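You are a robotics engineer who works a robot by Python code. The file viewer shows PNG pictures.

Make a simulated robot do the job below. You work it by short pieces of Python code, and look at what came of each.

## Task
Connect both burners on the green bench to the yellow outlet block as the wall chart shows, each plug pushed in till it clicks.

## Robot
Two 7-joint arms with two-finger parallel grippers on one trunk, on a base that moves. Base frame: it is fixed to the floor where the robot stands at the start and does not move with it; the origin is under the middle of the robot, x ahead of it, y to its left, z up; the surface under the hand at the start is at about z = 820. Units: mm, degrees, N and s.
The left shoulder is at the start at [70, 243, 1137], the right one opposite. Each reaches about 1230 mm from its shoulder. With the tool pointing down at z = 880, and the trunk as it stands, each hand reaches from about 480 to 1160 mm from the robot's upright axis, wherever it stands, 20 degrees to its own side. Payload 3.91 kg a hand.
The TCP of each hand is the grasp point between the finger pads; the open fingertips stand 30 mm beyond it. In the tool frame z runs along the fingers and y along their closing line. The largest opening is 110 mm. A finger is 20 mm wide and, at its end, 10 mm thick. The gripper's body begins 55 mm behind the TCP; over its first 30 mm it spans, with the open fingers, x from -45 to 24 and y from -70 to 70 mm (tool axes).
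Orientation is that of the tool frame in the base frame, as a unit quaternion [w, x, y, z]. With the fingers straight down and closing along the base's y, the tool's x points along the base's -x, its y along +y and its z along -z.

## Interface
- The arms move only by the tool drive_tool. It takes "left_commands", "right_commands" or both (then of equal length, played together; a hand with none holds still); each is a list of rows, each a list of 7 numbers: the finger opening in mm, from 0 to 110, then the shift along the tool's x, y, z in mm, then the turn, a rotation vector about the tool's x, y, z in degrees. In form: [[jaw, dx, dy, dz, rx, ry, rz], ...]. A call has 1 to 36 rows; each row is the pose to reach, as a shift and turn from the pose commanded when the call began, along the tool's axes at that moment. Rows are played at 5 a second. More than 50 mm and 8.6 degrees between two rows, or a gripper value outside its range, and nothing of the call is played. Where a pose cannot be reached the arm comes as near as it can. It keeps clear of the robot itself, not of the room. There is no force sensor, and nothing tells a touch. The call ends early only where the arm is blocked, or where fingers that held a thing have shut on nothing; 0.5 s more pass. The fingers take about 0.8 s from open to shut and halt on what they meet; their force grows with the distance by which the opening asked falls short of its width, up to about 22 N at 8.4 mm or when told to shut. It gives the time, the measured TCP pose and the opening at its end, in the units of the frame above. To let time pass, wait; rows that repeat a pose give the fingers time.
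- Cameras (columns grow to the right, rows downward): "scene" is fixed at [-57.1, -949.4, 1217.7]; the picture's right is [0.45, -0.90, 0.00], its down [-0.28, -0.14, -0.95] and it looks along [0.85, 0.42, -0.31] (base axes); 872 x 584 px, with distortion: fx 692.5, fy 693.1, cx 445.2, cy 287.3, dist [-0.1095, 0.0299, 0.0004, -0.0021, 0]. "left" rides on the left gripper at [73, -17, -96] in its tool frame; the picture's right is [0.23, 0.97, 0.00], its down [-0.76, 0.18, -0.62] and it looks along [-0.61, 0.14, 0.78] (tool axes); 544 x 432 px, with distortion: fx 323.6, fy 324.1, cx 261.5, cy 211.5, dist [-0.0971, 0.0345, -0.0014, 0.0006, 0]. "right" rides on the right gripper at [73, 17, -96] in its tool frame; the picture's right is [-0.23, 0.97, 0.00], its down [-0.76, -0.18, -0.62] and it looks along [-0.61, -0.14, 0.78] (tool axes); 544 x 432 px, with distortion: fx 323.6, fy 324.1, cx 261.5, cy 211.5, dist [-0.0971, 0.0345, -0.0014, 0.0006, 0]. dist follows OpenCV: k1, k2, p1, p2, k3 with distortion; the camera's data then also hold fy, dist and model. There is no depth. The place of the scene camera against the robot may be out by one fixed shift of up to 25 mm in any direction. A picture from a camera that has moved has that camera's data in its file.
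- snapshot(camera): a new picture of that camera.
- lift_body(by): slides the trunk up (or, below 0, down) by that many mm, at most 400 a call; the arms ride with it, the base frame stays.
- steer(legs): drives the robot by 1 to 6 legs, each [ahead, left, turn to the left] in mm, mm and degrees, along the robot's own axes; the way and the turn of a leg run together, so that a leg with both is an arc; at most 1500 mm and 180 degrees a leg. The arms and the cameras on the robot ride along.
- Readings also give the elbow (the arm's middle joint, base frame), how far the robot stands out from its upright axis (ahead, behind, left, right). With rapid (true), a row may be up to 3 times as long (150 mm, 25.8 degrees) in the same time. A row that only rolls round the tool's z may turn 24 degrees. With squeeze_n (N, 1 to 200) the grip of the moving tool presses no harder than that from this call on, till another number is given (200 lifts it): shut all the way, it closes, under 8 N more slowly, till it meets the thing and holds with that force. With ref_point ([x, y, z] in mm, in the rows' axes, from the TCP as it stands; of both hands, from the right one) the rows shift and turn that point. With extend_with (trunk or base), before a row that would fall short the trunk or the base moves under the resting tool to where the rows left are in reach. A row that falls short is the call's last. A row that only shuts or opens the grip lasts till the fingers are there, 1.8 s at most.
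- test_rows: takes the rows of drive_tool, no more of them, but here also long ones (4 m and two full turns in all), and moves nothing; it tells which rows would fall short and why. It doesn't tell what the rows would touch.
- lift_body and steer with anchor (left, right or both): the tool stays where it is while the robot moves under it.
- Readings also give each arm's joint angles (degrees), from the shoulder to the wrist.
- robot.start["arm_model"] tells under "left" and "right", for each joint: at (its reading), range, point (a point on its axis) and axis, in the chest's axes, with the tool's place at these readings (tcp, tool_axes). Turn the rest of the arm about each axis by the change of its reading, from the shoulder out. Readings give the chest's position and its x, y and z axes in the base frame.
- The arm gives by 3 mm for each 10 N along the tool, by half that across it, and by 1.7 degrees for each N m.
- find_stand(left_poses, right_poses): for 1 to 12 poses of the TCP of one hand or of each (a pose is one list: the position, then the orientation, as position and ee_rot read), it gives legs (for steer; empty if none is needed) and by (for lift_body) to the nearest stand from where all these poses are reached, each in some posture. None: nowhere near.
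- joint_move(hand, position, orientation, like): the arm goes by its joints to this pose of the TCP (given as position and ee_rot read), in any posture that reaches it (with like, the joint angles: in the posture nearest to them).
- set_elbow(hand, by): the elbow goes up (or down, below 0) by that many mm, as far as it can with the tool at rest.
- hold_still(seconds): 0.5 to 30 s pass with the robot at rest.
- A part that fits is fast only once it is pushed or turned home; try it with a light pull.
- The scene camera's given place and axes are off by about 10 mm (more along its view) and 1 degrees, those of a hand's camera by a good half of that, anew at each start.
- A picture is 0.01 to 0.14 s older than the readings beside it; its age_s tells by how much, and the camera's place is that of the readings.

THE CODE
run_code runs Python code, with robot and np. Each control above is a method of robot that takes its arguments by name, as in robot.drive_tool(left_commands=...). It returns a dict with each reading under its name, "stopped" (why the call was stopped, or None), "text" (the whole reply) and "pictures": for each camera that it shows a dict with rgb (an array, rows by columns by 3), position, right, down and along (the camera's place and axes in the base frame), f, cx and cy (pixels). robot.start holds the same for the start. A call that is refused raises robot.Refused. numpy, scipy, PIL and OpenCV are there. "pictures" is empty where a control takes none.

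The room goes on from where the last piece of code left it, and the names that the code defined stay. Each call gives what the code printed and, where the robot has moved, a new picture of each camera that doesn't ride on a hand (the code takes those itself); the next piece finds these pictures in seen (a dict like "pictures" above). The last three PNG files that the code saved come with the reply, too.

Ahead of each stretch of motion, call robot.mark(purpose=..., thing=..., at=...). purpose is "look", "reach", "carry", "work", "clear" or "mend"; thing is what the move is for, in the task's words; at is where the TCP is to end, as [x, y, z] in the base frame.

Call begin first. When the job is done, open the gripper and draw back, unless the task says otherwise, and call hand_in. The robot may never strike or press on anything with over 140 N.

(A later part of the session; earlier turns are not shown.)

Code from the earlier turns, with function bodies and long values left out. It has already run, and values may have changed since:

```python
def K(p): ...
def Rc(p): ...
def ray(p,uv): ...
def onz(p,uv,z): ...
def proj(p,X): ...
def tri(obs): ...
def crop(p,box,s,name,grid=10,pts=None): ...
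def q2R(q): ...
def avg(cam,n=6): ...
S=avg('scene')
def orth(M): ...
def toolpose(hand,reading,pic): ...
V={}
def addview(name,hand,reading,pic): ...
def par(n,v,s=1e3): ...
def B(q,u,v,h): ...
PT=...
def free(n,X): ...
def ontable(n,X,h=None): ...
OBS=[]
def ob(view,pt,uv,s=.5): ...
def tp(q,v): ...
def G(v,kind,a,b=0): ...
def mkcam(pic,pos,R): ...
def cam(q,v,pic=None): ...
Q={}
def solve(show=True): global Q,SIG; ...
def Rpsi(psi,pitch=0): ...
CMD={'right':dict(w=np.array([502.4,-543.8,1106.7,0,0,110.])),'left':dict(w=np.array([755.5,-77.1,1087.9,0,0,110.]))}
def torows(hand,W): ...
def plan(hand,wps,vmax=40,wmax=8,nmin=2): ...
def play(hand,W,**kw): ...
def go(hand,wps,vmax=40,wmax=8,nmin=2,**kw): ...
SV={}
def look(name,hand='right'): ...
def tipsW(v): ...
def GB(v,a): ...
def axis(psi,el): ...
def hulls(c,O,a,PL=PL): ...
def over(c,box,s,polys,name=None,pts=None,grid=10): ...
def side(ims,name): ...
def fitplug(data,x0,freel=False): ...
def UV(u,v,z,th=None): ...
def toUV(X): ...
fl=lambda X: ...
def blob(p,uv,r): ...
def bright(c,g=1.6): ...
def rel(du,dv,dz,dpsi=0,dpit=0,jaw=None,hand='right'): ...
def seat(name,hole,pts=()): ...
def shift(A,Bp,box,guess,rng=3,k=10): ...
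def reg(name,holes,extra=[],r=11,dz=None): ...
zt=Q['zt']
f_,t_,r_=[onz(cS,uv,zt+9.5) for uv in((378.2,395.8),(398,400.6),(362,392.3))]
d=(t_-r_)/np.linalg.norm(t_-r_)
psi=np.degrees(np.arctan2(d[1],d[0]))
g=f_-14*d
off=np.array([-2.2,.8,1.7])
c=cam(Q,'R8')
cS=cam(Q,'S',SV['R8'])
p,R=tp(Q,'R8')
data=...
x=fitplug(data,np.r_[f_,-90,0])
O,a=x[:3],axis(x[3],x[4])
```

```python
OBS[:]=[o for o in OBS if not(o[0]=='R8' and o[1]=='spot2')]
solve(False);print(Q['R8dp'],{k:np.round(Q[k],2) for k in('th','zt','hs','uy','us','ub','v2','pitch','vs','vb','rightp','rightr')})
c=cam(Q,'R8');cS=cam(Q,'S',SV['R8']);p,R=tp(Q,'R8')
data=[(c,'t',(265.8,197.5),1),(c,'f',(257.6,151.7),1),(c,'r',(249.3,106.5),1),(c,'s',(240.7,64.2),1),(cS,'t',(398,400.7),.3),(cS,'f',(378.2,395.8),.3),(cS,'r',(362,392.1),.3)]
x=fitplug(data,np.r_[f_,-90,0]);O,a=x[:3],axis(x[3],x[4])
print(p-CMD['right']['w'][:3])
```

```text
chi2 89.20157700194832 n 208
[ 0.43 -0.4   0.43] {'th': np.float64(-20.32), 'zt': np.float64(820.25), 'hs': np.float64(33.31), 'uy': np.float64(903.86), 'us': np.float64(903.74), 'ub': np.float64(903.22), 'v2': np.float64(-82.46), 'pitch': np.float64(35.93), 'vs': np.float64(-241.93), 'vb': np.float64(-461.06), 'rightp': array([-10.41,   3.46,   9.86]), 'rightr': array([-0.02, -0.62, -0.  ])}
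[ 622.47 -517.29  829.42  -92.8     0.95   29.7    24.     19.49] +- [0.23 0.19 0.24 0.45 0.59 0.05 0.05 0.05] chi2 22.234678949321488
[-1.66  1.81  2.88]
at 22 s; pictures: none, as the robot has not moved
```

```python
off=np.array([-1.7,1.6,2.4]);psi=-92.8
T=O-14*axis(psi,0)+[0,0,23.2];print(T)
W=plan('right',[list(T-off+[0,0,16])+[psi,0,36],list(T-off)+[psi,0,36]],vmax=14)
w=W[-1].copy();w[5]=0
r=play('right',np.vstack([W,W[-1],w]))
look('R9');p,R=tp(Q,'R9');Ot=R.T@(O-p);at=R.T@a;print(Ot,at,toUV(p))
c2=cam(Q,'R9');cS=cam(Q,'S',SV['R9'])
side([over(c2,(150,0,380,320),3,hulls(c2,O,a),grid=20),over(cS,(330,350,420,420),12,hulls(cS,O,a))],'c.png')
if 16<r['right_finger_gap']<19:
    Ot[1]=0;at=np.array([-1.,0,0])
    robot.mark(purpose='carry',thing='other plug of the black hose to the SMALL burner',at=fl(UV(854,-242,877)))
    go('right',[list(UV(772,-262,872)-off)+[-74,0,0],list(UV(808,-240,880)-off)+[-38,0,0],list(UV(843,-233,877)-off)+[-20.1,0,0]],wmax=7)
    c,cS,p,R=seat('R10','small',['o1','o2','ybot','sbL','sbR','spot'])
```

```text
[ 623.15 -503.3   852.62]
n 8 stopped None pos [623.6, -503.3, 851.5] err [-1.25  1.6   1.28] rot err [ 0.17  0.32 -0.28] gap 17.8 J [-35.0, 123.4, 6.8, 116.8, 103.7, -50.1, 127.5] elbow [271.0, -693.9, 1362.9]
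R9 tcp [ 623.14 -504.22  851.5 ] dis [-0.92 -1.83  0.01] [0.16 0.01 0.02]
[-13.18   0.16  22.03] [-1.    0.   -0.02] [ 759.46 -256.44  851.5 ]
n 13 stopped None pos [708.6, -513.0, 875.9] err [-2.72 -0.16  1.3 ] rot err [-0.04 -0.23 -0.05] gap 17.8 J [-44.4, 122.5, 21.2, 106.1, 106.4, -57.8, 50.0] elbow [307.5, -692.3, 1325.7]
R10 tcp [ 708.84 -513.13  876.2 ] dis [ 0.48 -0.26  0.59] [0.16 0.06 0.04]
tip [ 885.86 -234.86  854.29] hole [ 903.74 -241.93  853.56]
at 27 s; pictures: scene, c.png, a.png, b.png
```

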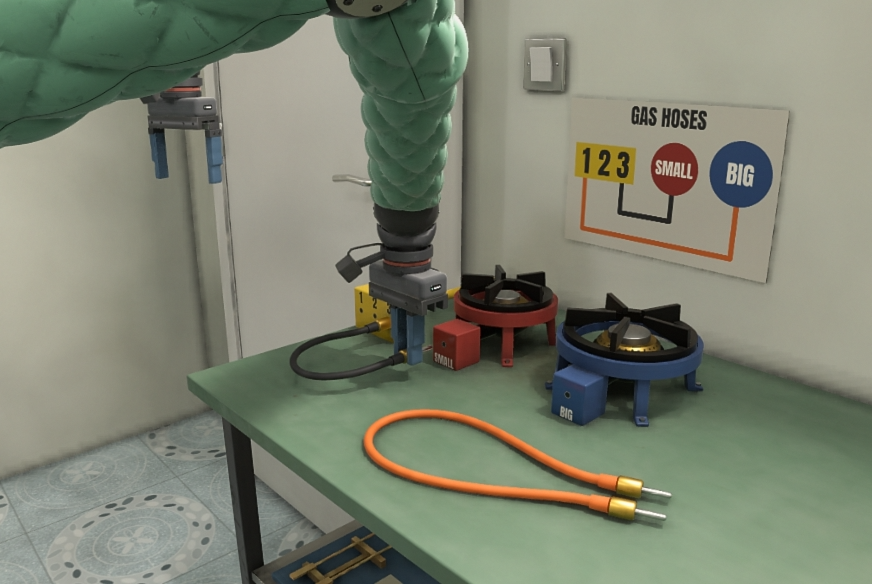

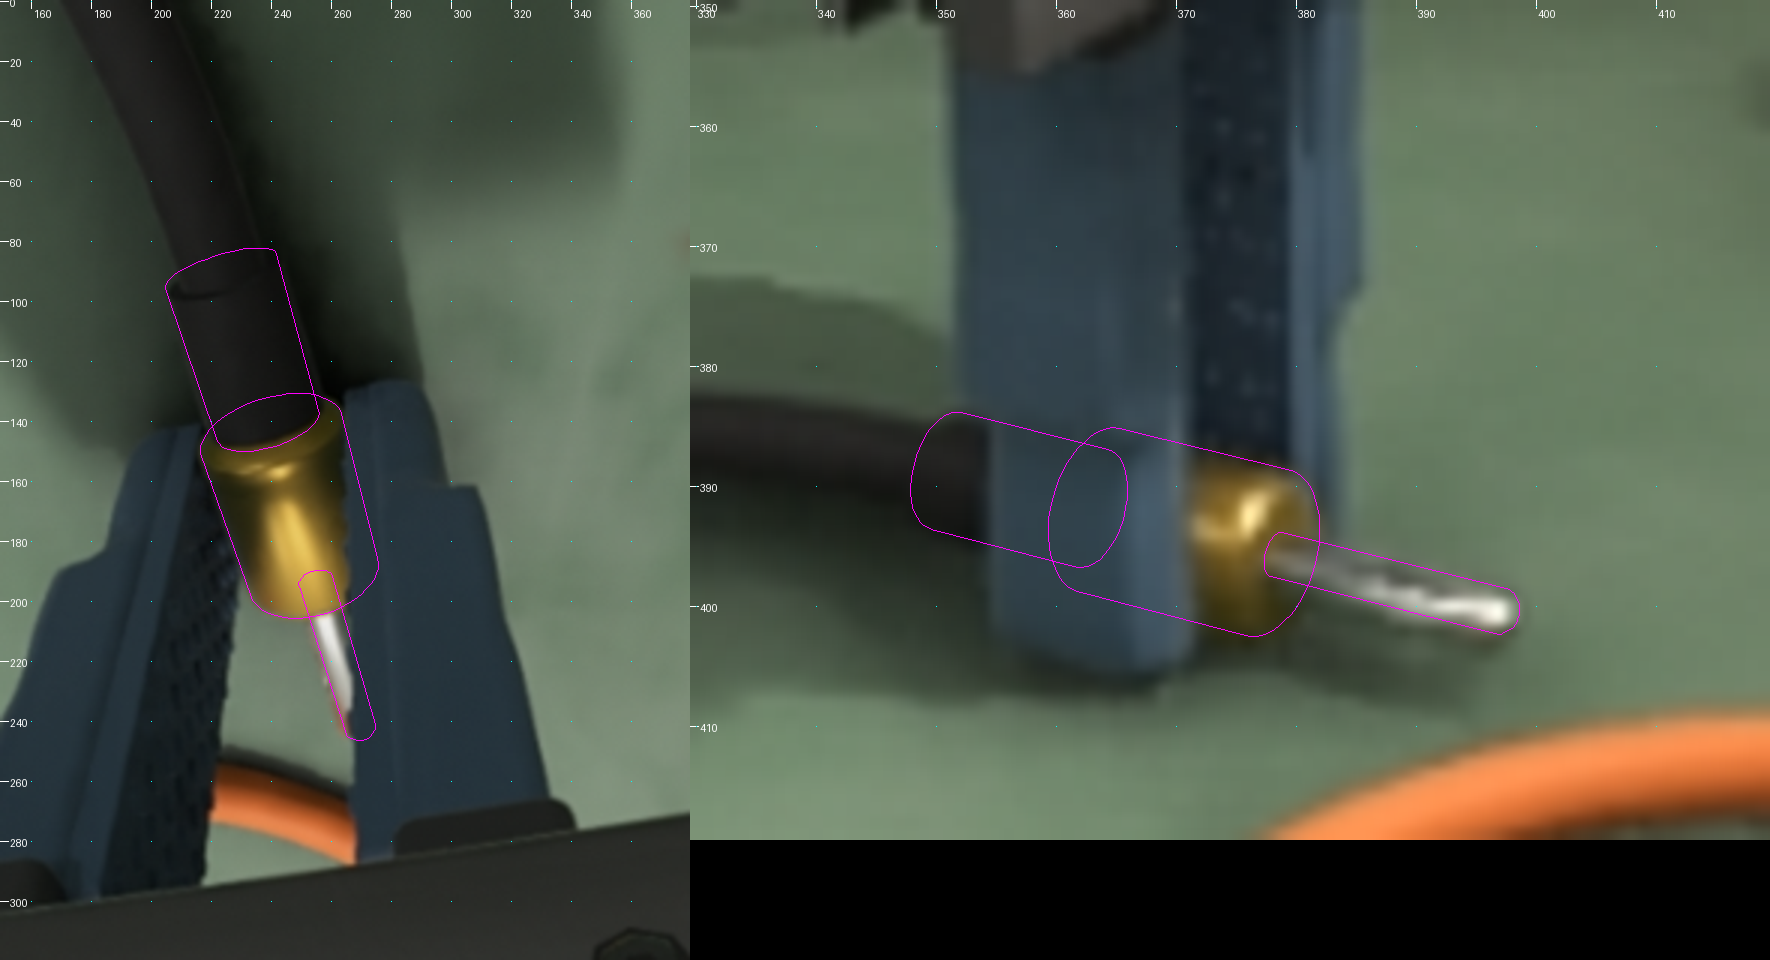

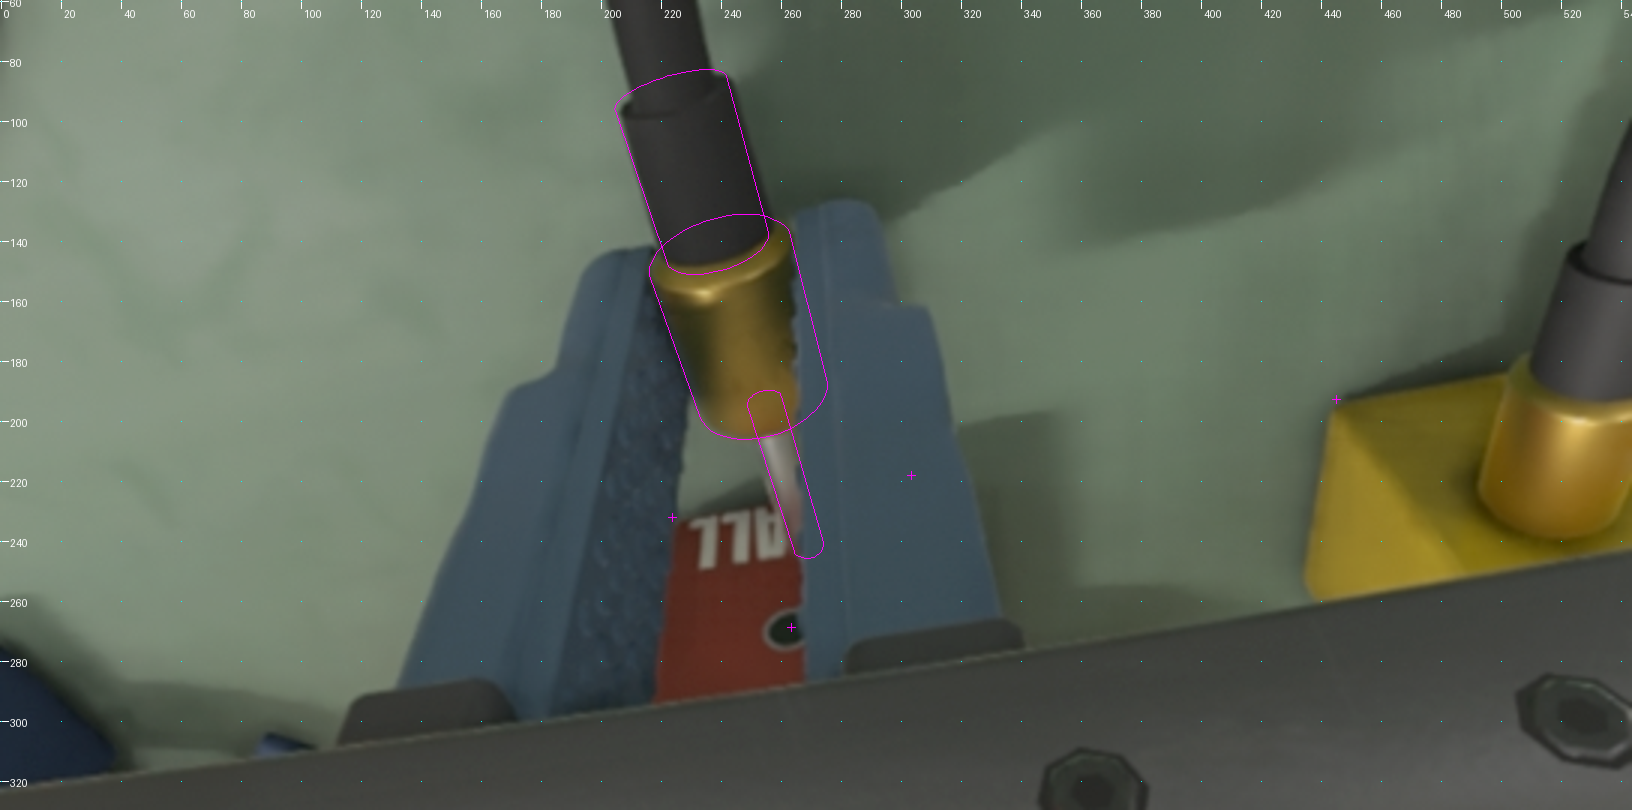

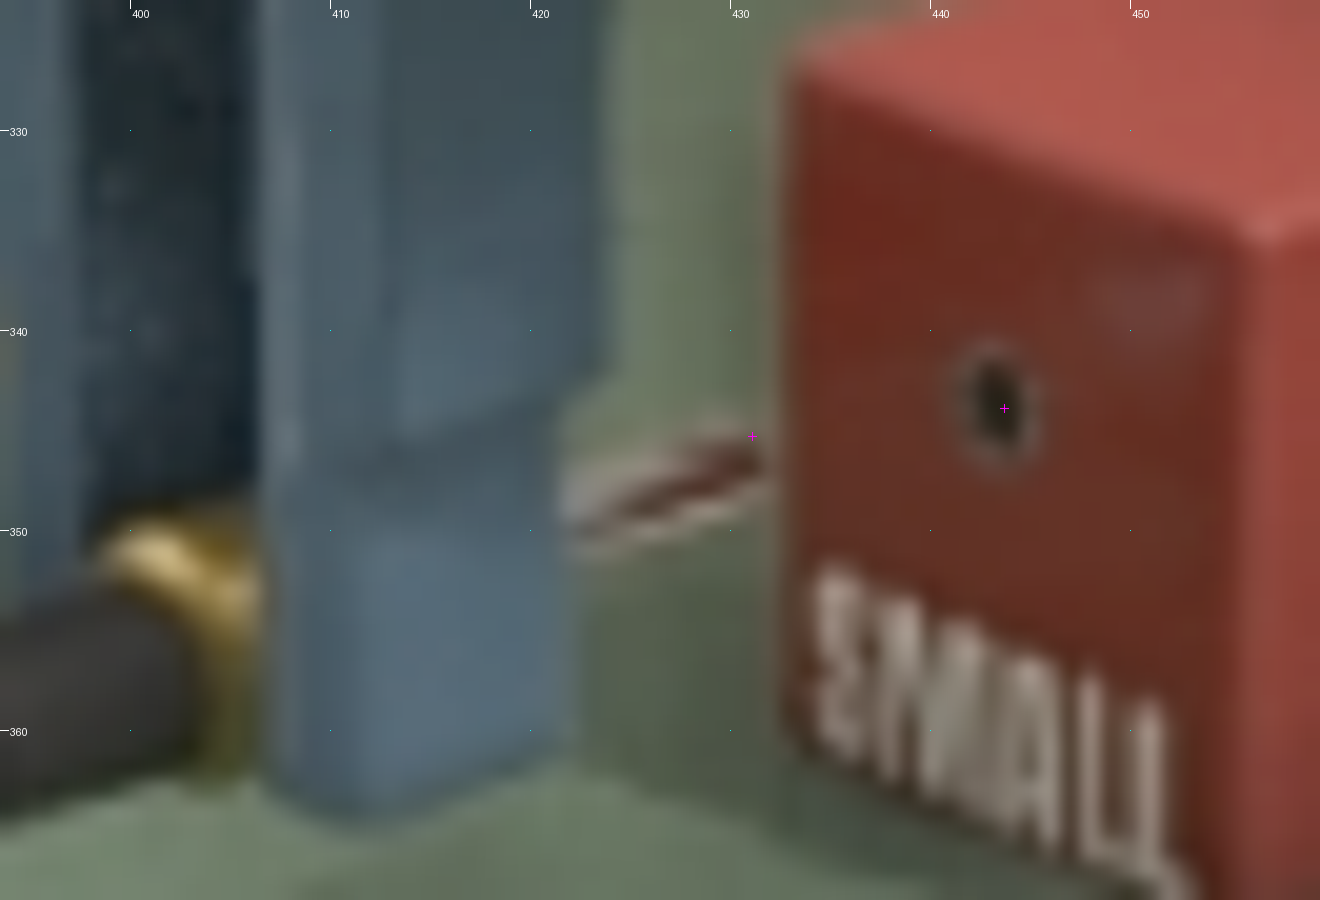

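```python
Ow=p+R@Ot;aw=R@at
for cc in (c,cS): print(proj(cc,[Ow+aw*s for s in (29.7,0,-24,-43.5)]))
print(shift(V['R3']['pic'],V['R10']['pic'],(222,130,258,170),[0,0],6,10),shift(V['R3']['pic'],V['R10']['pic'],(204,80,240,110),[0,0],6,10))
side([over(bright(c),(195,75,285,285),5,hulls(c,Ow,aw)),over(bright(cS),(382,325,452,370),17,hulls(cS,Ow,aw))],'a.png')
crop(bright(c),(240,225,280,285),16,'b.png',pts=[(261.7,269.4)])
t=np.linspace(0,2*np.pi,40)
polys=[]
for v0 in(Q['vs'],Q['vb']):
    polys.append(proj(cS,[UV(935,v0-20,931),UV(935,v0+20,931),UV(935,v0+20,975),UV(935,v0-20,975)]))
    polys.append(proj(cS,[UV(935,v0-20,873.5),UV(935,v0+20,873.5)]))
over(mkcam(S,cS['position'],Rc(cS)),(420,250,720,430),5,polys,'c.png',grid=20)
```

```text
[[269.55 243.16]
 [254.3  193.12]
 [238.63 141.64]
 [223.04  90.32]]
[[431.14 345.32]
 [415.38 350.98]
 [402.18 355.71]
 [391.13 359.67]]
(array([-1.4, -1.9]), 0.985) (array([-1.8, -2.6]), 0.988)
at 27 s; pictures: a.png, b.png, c.png
```

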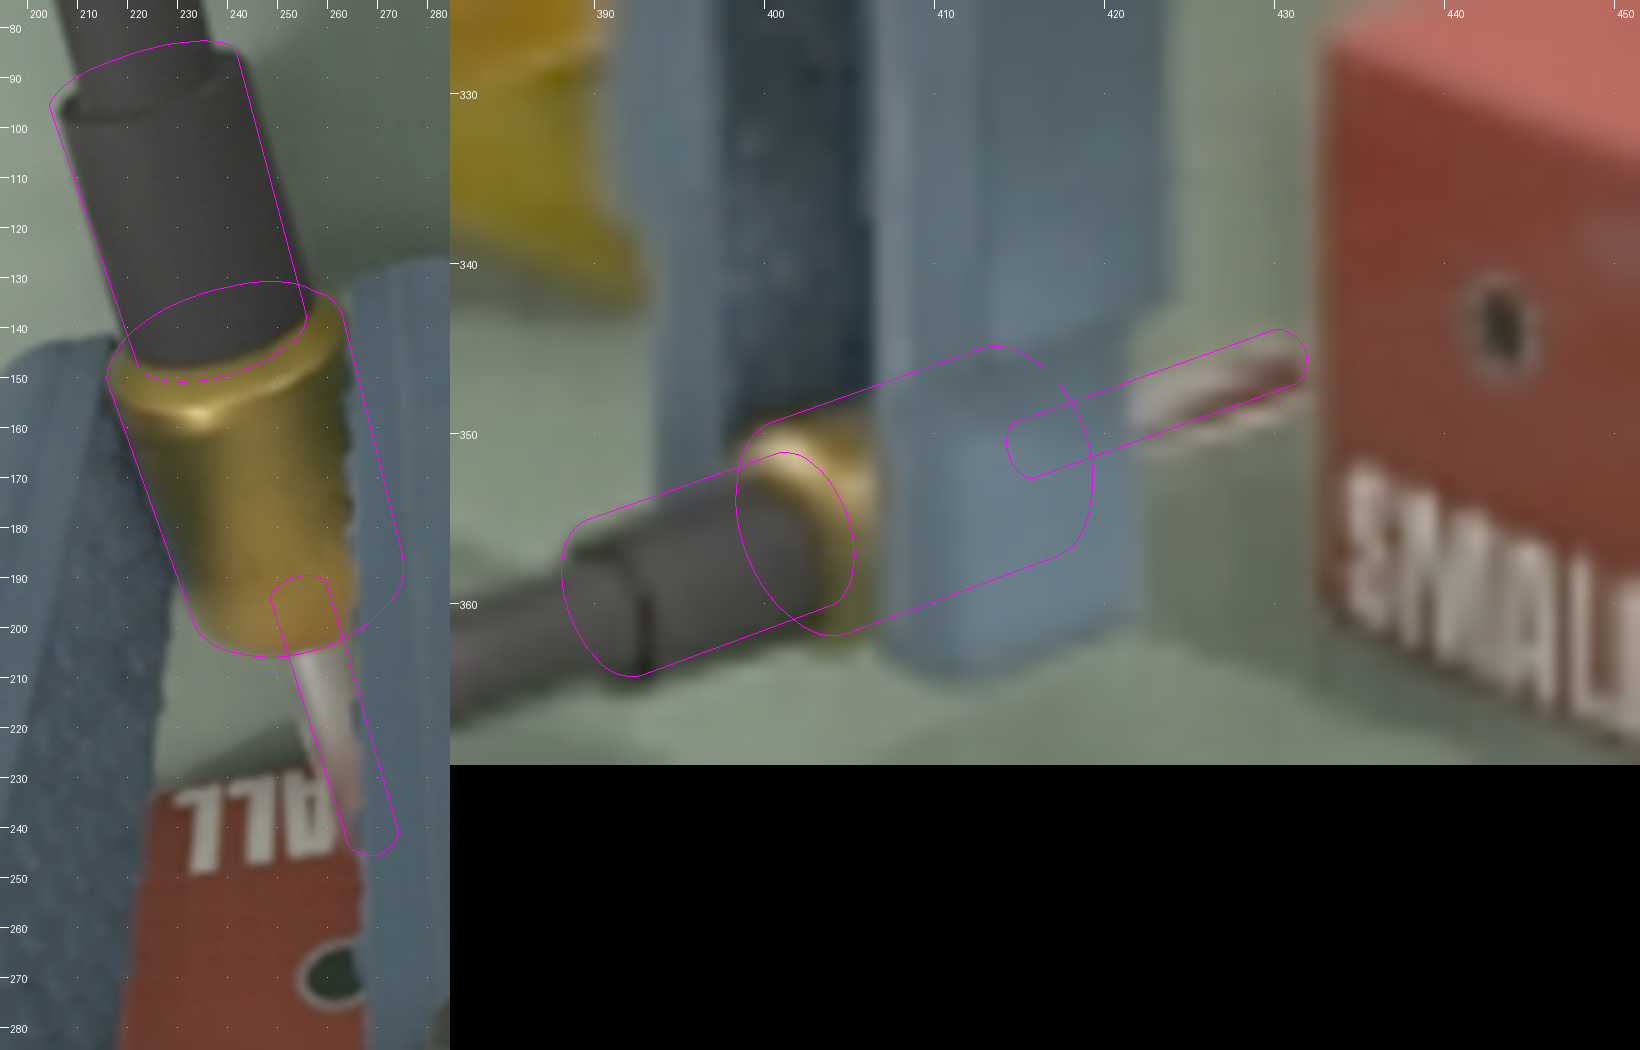

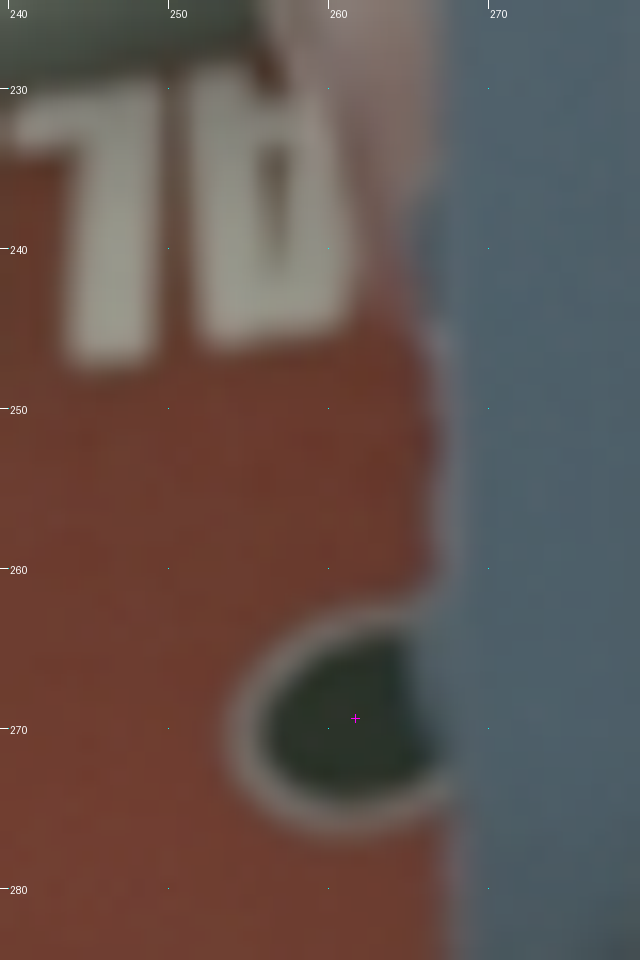

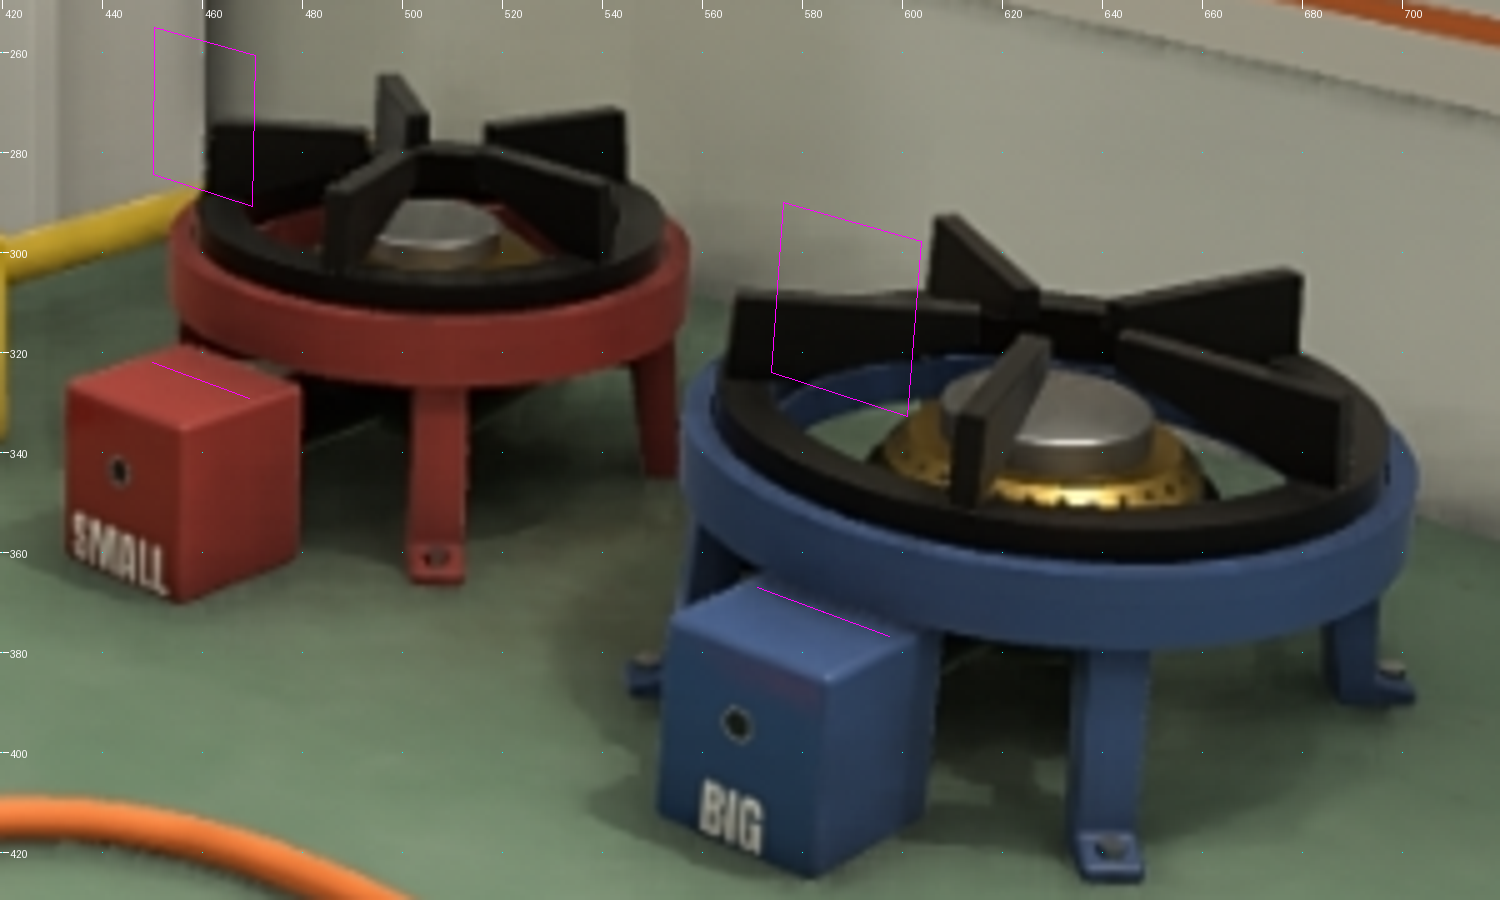

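```python
p,R=reg('R10',[],[('small',np.array([262.2,269.3]),.3),('ybot',np.array([444,193]),1.5)]);c=cam(Q,'R10')
data=[(c,'t',(267.7,242.5),1.5),(c,'f',(253.6,193.5),1),(c,'r',(239,140.6),1),(c,'s',(224.5,90.4),1),(cS,'t',(431.4,346.1),.3),(cS,'f',(415.6,351.6),.4),(cS,'s',(391.5,360.3),.4)]
x=fitplug(data,np.r_[Ow,-20.2,0]);O,a=x[:3],axis(x[3],x[4]);Ot=R.T@(O-p);at=R.T@a
H,e=tri([(c,(262.2,269.3)),(cS,(443.3,343.7))])
print('in tool',Ot,at,'tip',toUV(O+29.7*a),'hole',toUV(PT['small'](Q)),toUV(H),e)
D=toUV(H)-toUV(O+29.7*a);print(D)
if abs(D[2])<3:
    go('right',[rel(6,D[1]*.8,D[2],.3),rel(D[0]-5,D[1]-.3,D[2],.4)],vmax=7)
    c,cS,p,R=seat('R11','small',['ybot','sbL','sbR'])
```

```text
R10 dp [ 0.11  0.52 -0.22  0.01  0.    0.01] chi2 1.1 brass front [ 856.08 -234.42  853.99] cmd [ 845.15 -233.91  874.6 ] [array([262.2, 269.3]), array([444, 193])]
[ 721.75 -517.69  852.93  -20.87    0.38   29.7    24.     19.5 ] +- [0.26 0.21 0.32 0.42 0.52 0.05 0.05 0.05] chi2 2.8603648730765694
in tool [-13.7   -0.41  23.09] [-1.   -0.01 -0.  ] tip [ 886.31 -235.11  853.12] hole [ 903.74 -241.93  853.56] [ 903.04 -241.8   854.11] [0.07, 0.07]
[16.73 -6.68  0.99]
n 5 stopped None pos [716.5, -521.9, 877.4] err [-3.4   1.57  1.81] rot err [ 0.09 -0.13 -0.11] gap 17.8 J [-45.0, 122.5, 21.7, 104.4, 107.2, -58.2, 48.1] elbow [308.4, -689.6, 1324.3]
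R11 tcp [ 716.99 -522.11  877.22] dis [ 0.97 -0.42 -0.37] [ 0.09 -0.01  0.01]
tip [ 897.11 -240.97  854.3 ] hole [ 903.74 -241.93  853.56]
at 28 s; pictures: scene, a.png, b.png
```

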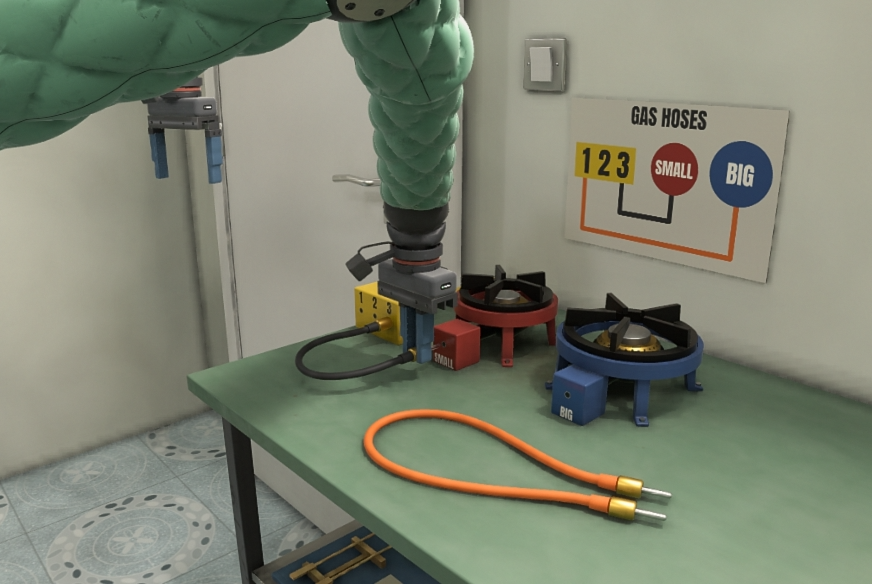

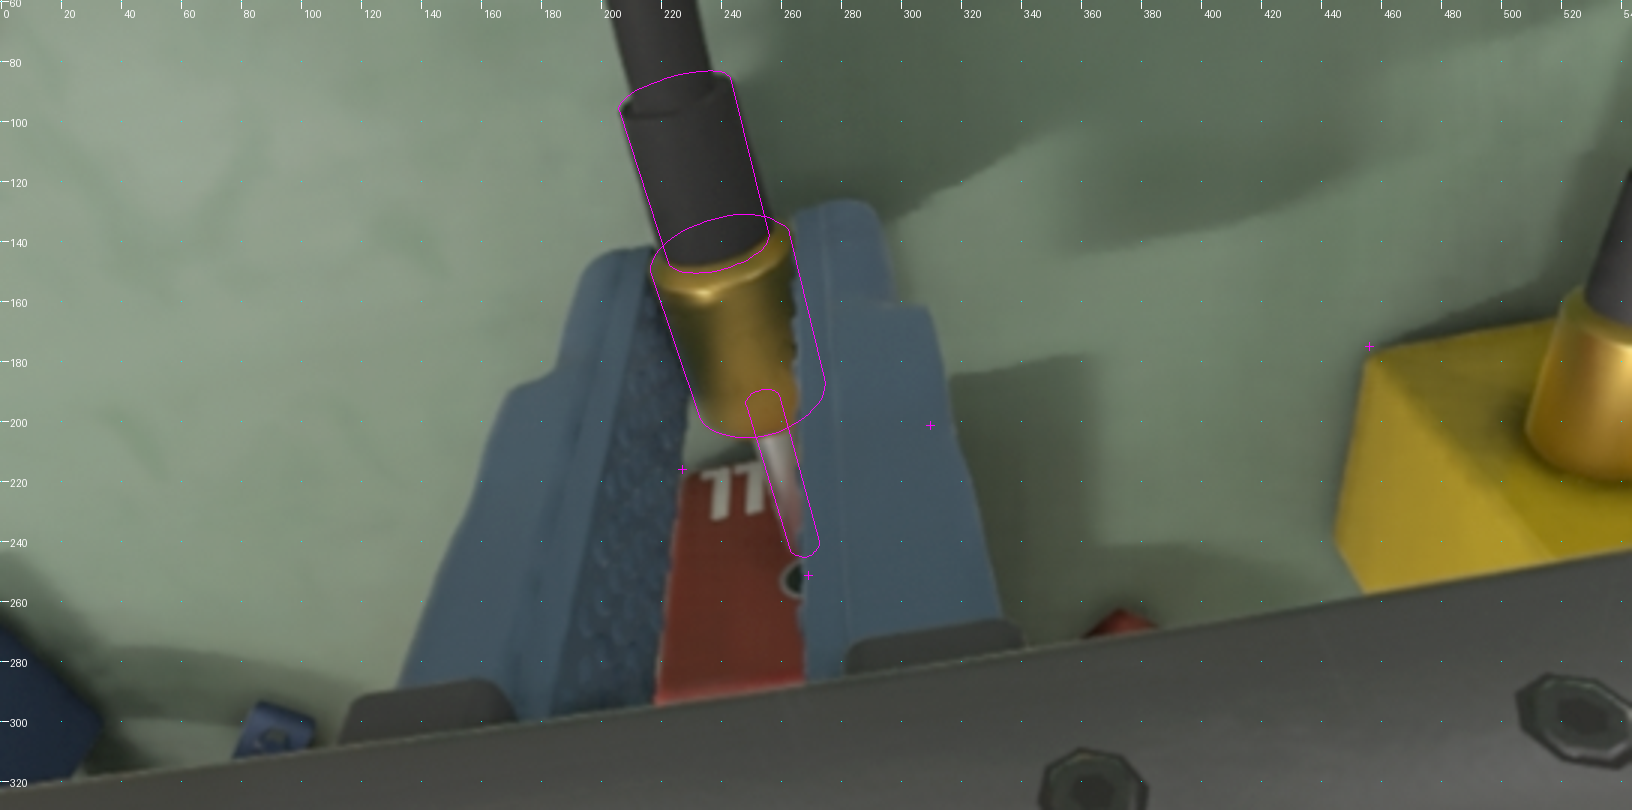

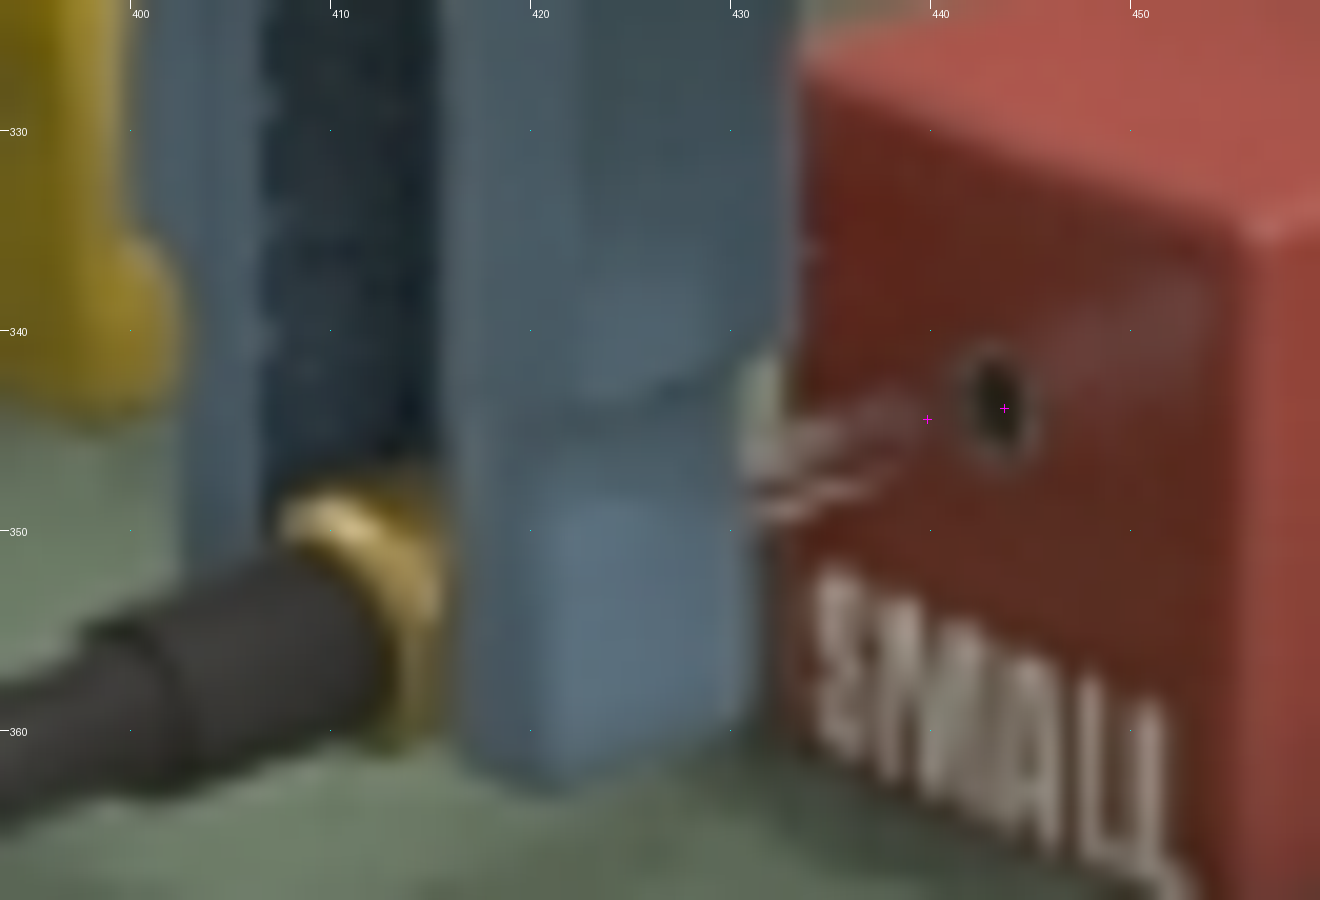

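```python
s1=shift(V['R10']['pic'],V['R11']['pic'],(250,261,259,278),[6,-17],4,10);s2=shift(SV['R10'],SV['R11'],(396,347,420,366),[9,-1]);print(s1,s2)
H,e=tri([(c,np.array([262.2,269.3])+s1[0]+[.4,0]),(cS,(443.3,343.7))])
Tp,e2=tri([(c,(267.7,242.5)),(cS,np.array([431.4,346.1])+s2[0]+[-.15,0])])
print(toUV(H),e,toUV(Tp),e2,toUV(H-Tp))
```

```text
(array([  5.7, -17.2]), 0.973) (array([ 9.1, -1.6]), 0.967)
[ 902.93 -242.08  854.37] [0.25, 0.25] [ 897.51 -241.26  854.01] [0.25, 0.25] [ 5.42 -0.82  0.36]
at 28 s; pictures: none, as the robot has not moved
```

```python
robot.mark(purpose='work',thing='push plug of the black hose into the SMALL burner',at=fl(p+UV(34.5,-.8,0)))
play('right',np.array([rel(d,-.8,.1) for d in(1.5,3.5,6,9,12.5,16.5,20.5,24.5,28.5,32,35,37,38.5,38.5)]))
c,cS,p,R=seat('R12','small',['ybot','sbL','sbR'])
print(shift(V['R11']['pic'],V['R12']['pic'],(222,130,258,170),[0,0],12,5),toUV(p+R@Ot))
```

```text
n 14 stopped None pos [751.3, -536.4, 877.8] err [-4.42  1.19  2.11] rot err [ 0.08  0.45 -0.34] gap 17.8 J [-48.7, 124.6, 24.1, 98.5, 110.6, -59.0, 44.1] elbow [331.8, -678.3, 1322.3]
R12 tcp [ 751.3  -536.14  877.67] dis [ 0.    0.52 -0.27] [0.2  0.07 0.02]
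tip [ 933.92 -242.45  854.3 ] hole [ 903.74 -241.93  853.56]
(array([-0.2,  0. ]), 0.995) [ 904.22 -242.21  854.45]
at 31 s; pictures: scene, a.png, b.png
```

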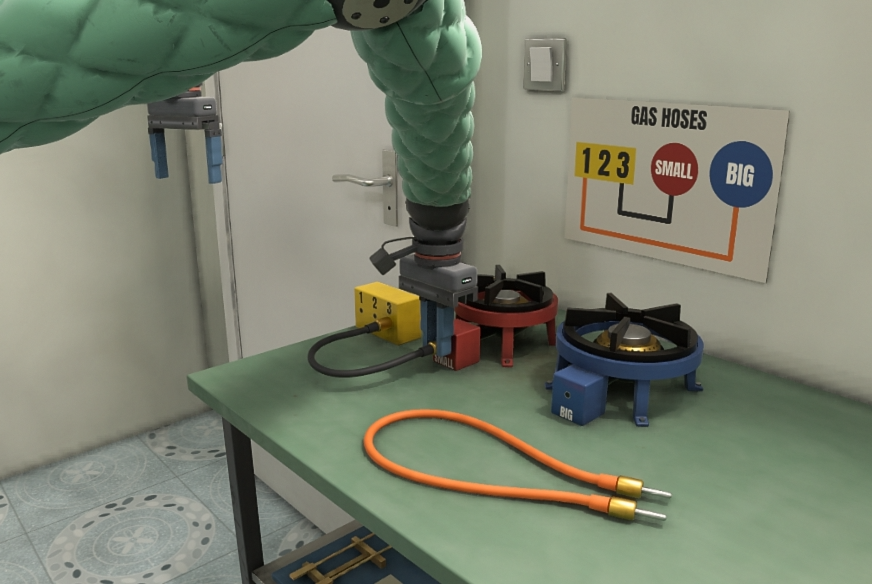

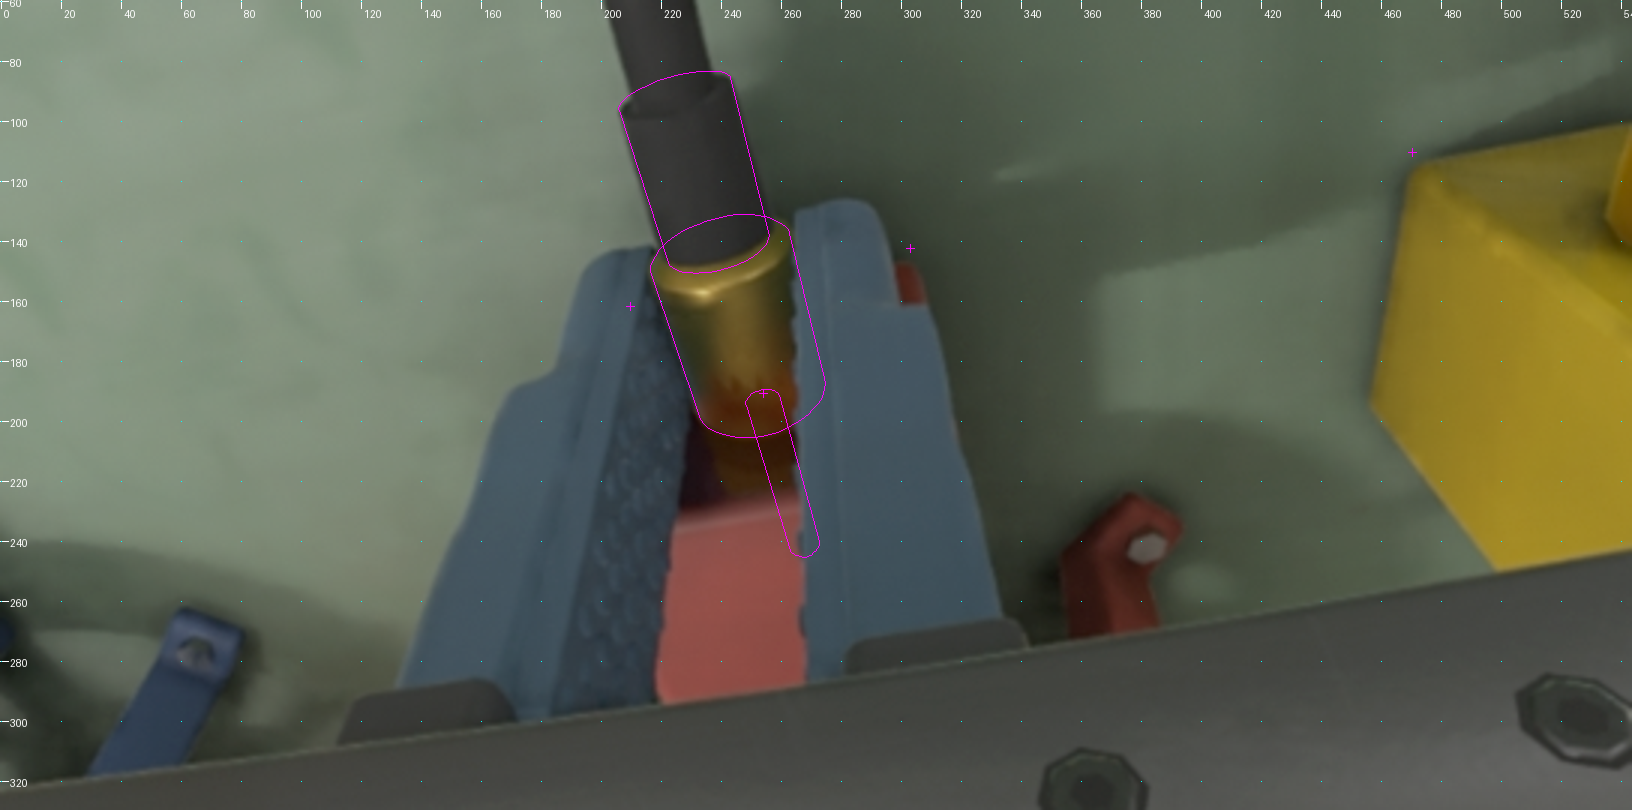

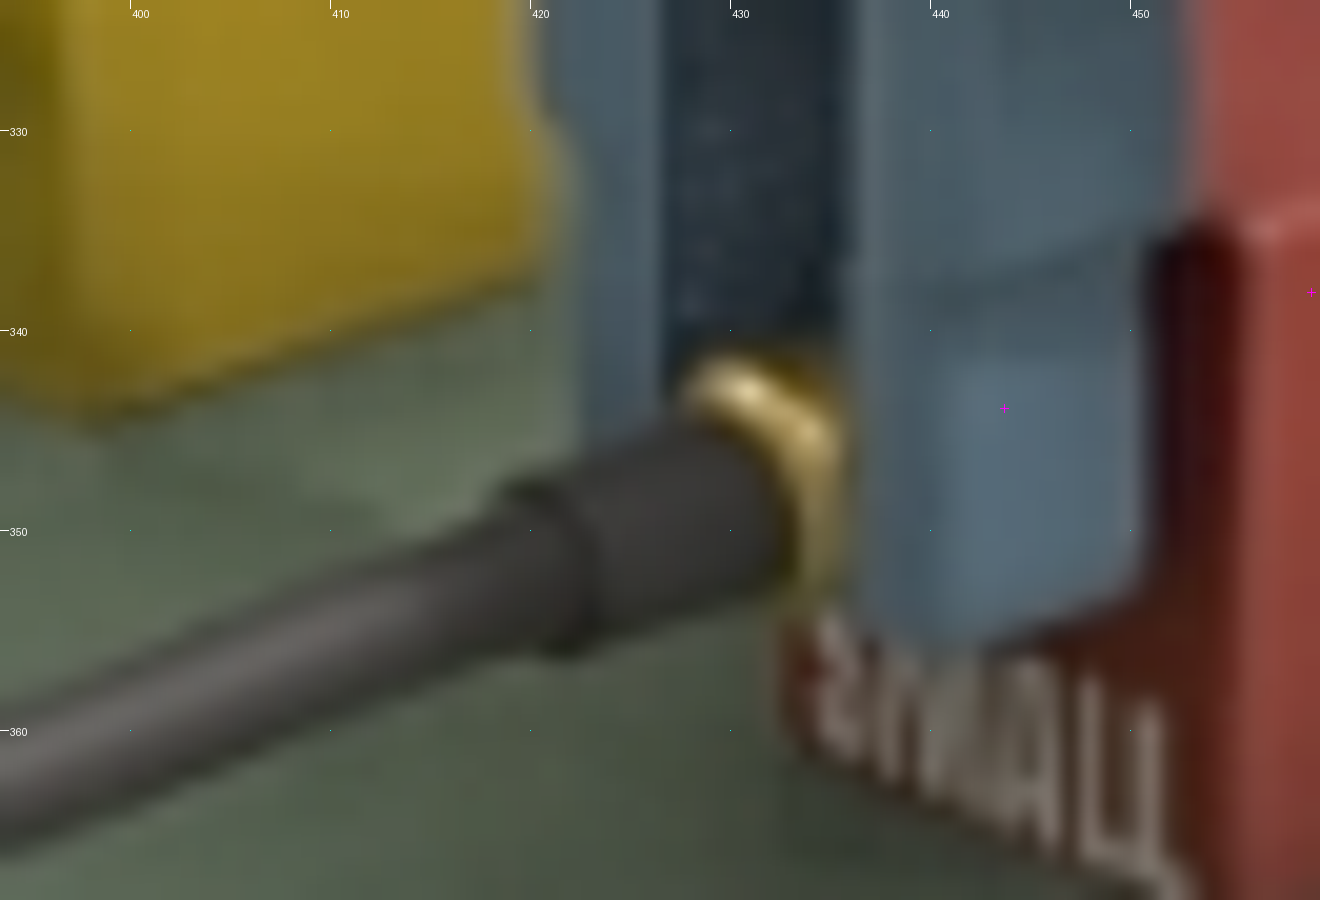

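```python
robot.mark(purpose='work',thing='light pull on the plug in the SMALL burner',at=fl(p+UV(-1,0,0)))
play('right',np.array([rel(d,0,0) for d in(-2.5,-5,-6.5,-6.5)]))
look('R13');p,R=tp(Q,'R13');print(toUV(p+R@Ot))
print(shift(V['R12']['pic'],V['R13']['pic'],(222,130,258,170),[0,0],12,5),shift(V['R12']['pic'],V['R13']['pic'],(226,222,262,242),[0,0],12,5),shift(SV['R12'],SV['R13'],(414,340,432,358),[0,0]))
cS=cam(Q,'S',SV['R13']);zt=Q['zt']
f_,t_,r_=[onz(cS,uv,zt+9.2) for uv in((640.8,488),(671,494.3),(617,483.5))];print(f_,t_,r_)
d=(t_-r_)/np.linalg.norm(t_-r_);psi=np.degrees(np.arctan2(d[1],d[0]));g=f_-14*d;print(psi,g)
f1,t1,r1=[onz(cS,uv,zt+9.2) for uv in((634.3,509.7),(665.5,516),(609.5,505))];print(f1,t1,r1);d1=(t1-r1)/np.linalg.norm(t1-r1)
c0=cam(Q,'R0')
side([over(cS,(580,465,680,530),9,hulls(cS,f_,d)+hulls(cS,f1,d1)),over(c0,(0,105,70,170),9,hulls(c0,f_,d)+hulls(c0,f1,d1))],'a.png')
hp=[(598,479),(560,465),(520,444),(480,424),(450,415),(420,413),(390,419),(372,433),(368,447),(380,463),(410,477),(450,487),(500,492),(550,495),(590,500)]
HP=np.array([toUV(onz(cS,uv,zt+5)) for uv in hp]);print(HP,np.linalg.norm(np.diff(HP,axis=0),axis=1).sum())
print('corner',toUV(onz(cS,(188,377),zt)),toUV(onz(cS,(460,580),zt)),'black apex',toUV(onz(cS,(320,368),zt+15)))
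```

```text
n 4 stopped None pos [751.0, -536.3, 877.4] err [ 1.37 -0.97  1.71] rot err [-0.15 -0.21 -0.22] gap 17.8 J [-48.0, 124.2, 23.7, 99.4, 109.5, -58.4, 45.0] elbow [326.9, -681.3, 1322.2]
R13 tcp [ 751.09 -536.6   877.47] dis [ 0.19 -0.6   0.13] [ 0.1  -0.07 -0.14]
[ 904.5  -242.71  854.44]
(array([0., 0.]), 0.999) (array([0.2, 0.8]), 0.999) (array([-0.1,  0.3]), 0.971)
[ 562.53 -862.64  829.45] [ 564.2  -892.71  829.45] [ 560.27 -838.67  829.45]
-85.83476520017955 [ 561.51 -848.68  829.45]
[ 523.   -864.33  829.45] [ 525.48 -893.8   829.45] [ 520.41 -840.6   829.45]
[[ 815.14 -569.92  825.25]
 [ 808.06 -525.49  825.25]
 [ 810.26 -466.82  825.25]
 [ 810.77 -403.51  825.25]
 [ 800.23 -362.78  825.25]
 [ 776.8  -333.92  825.25]
 [ 740.06 -320.74  825.25]
 [ 703.28 -332.75  825.25]
 [ 680.7  -354.53  825.25]
 [ 669.92 -389.65  825.25]
 [ 676.02 -431.97  825.25]
 [ 693.83 -473.5   825.25]
 [ 724.27 -514.45  825.25]
 [ 756.57 -552.75  825.25]
 [ 778.39 -585.96  825.25]] 620.896113574231
corner [612.94 -30.92 820.25] [ 609.48 -573.64  820.25] black apex [ 749.36 -157.52  835.25]
at 32 s; pictures: scene, a.png
```

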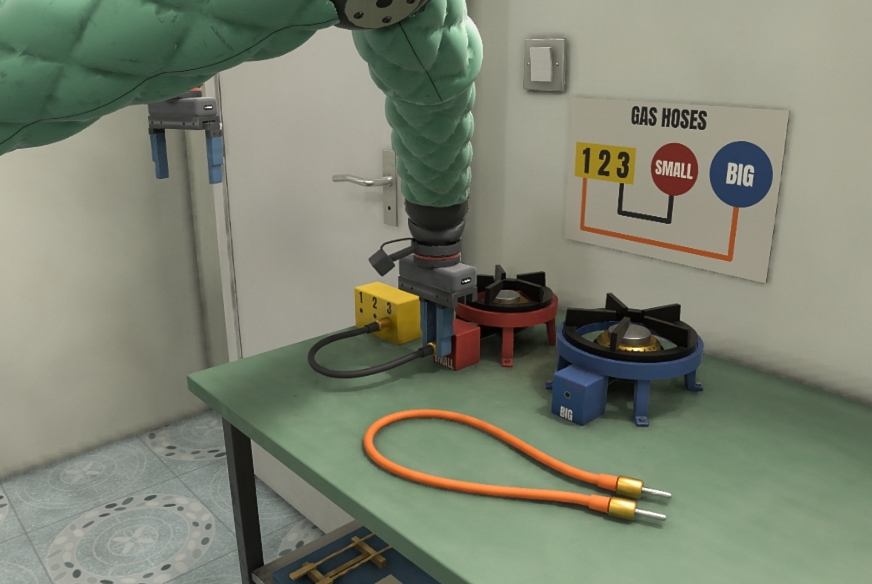

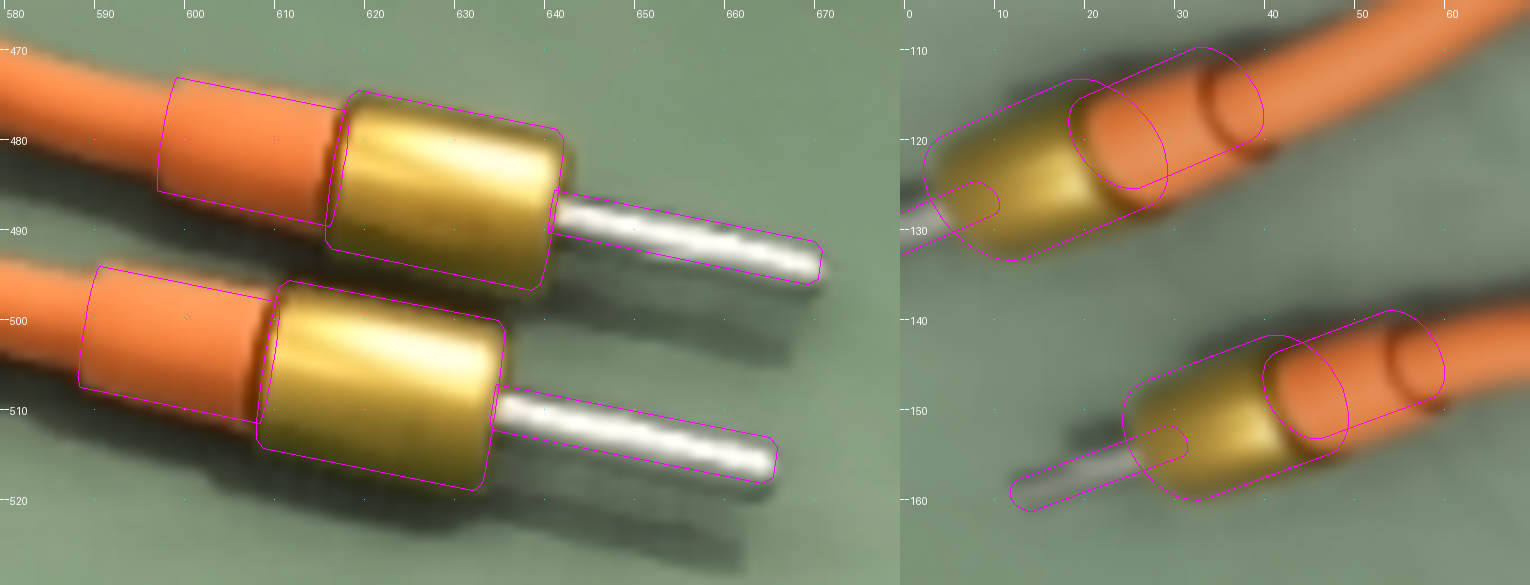

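```python
off=np.array([-1.8,1.4,2.0])
robot.mark(purpose='clear',thing='plug in the SMALL burner',at=fl(p))
play('right',np.array([rel(0,0,0,jaw=32)]))
robot.mark(purpose='reach',thing='plug of the orange hose',at=fl([g[0],g[1],853]))
W=plan('right',[rel(-14,0,32),rel(-55,-150,52,-28),list(np.array([g[0],g[1],888])-off)+[psi,0,32]],vmax=40)
t=robot.test_rows(right_commands=torows('right',W))['text'];print(t)
if 'every row' in t:
    play('right',W)
    look('R14');c=cam(Q,'R14');cS=cam(Q,'S',SV['R14'])
    side([over(c,(130,40,330,220),4,hulls(c,f_,d)+hulls(c,f1,d1)),over(cS,(580,425,680,530),9,hulls(cS,f_,d),pts=proj(cS,tipsW('R14')))],'a.png')
    over(c,(200,40,310,220),7,hulls(c,f_,d),'b.png');print(proj(c,[f_+d*s for s in (29.7,0,-24,-43.5)]))
```

```text
n 1 stopped None pos [748.7, -534.0, 877.2] err [-0.93  1.33  1.51] rot err [-0.02 -0.11 -0.22] gap 31.8 J [-47.9, 124.2, 23.6, 99.6, 109.5, -58.3, 45.1] elbow [323.6, -684.1, 1323.9]
every row is in reach
n 13 stopped None pos [561.0, -848.1, 888.9] err [-2.31  1.98  2.9 ] rot err [ 0.16  0.17 -0.36] gap 31.8 J [3.3, 106.4, -27.1, 92.7, 106.6, -66.3, 80.9] elbow [94.9, -768.4, 1275.9]
R14 tcp [ 560.05 -848.25  888.16] dis [-1.9  -0.3  -1.48] [ 0.07 -0.11  0.09]
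[[271.82 198.26]
 [259.24 152.16]
 [246.94 107.26]
 [235.23  64.61]]
at 36 s; pictures: scene, a.png, b.png
```

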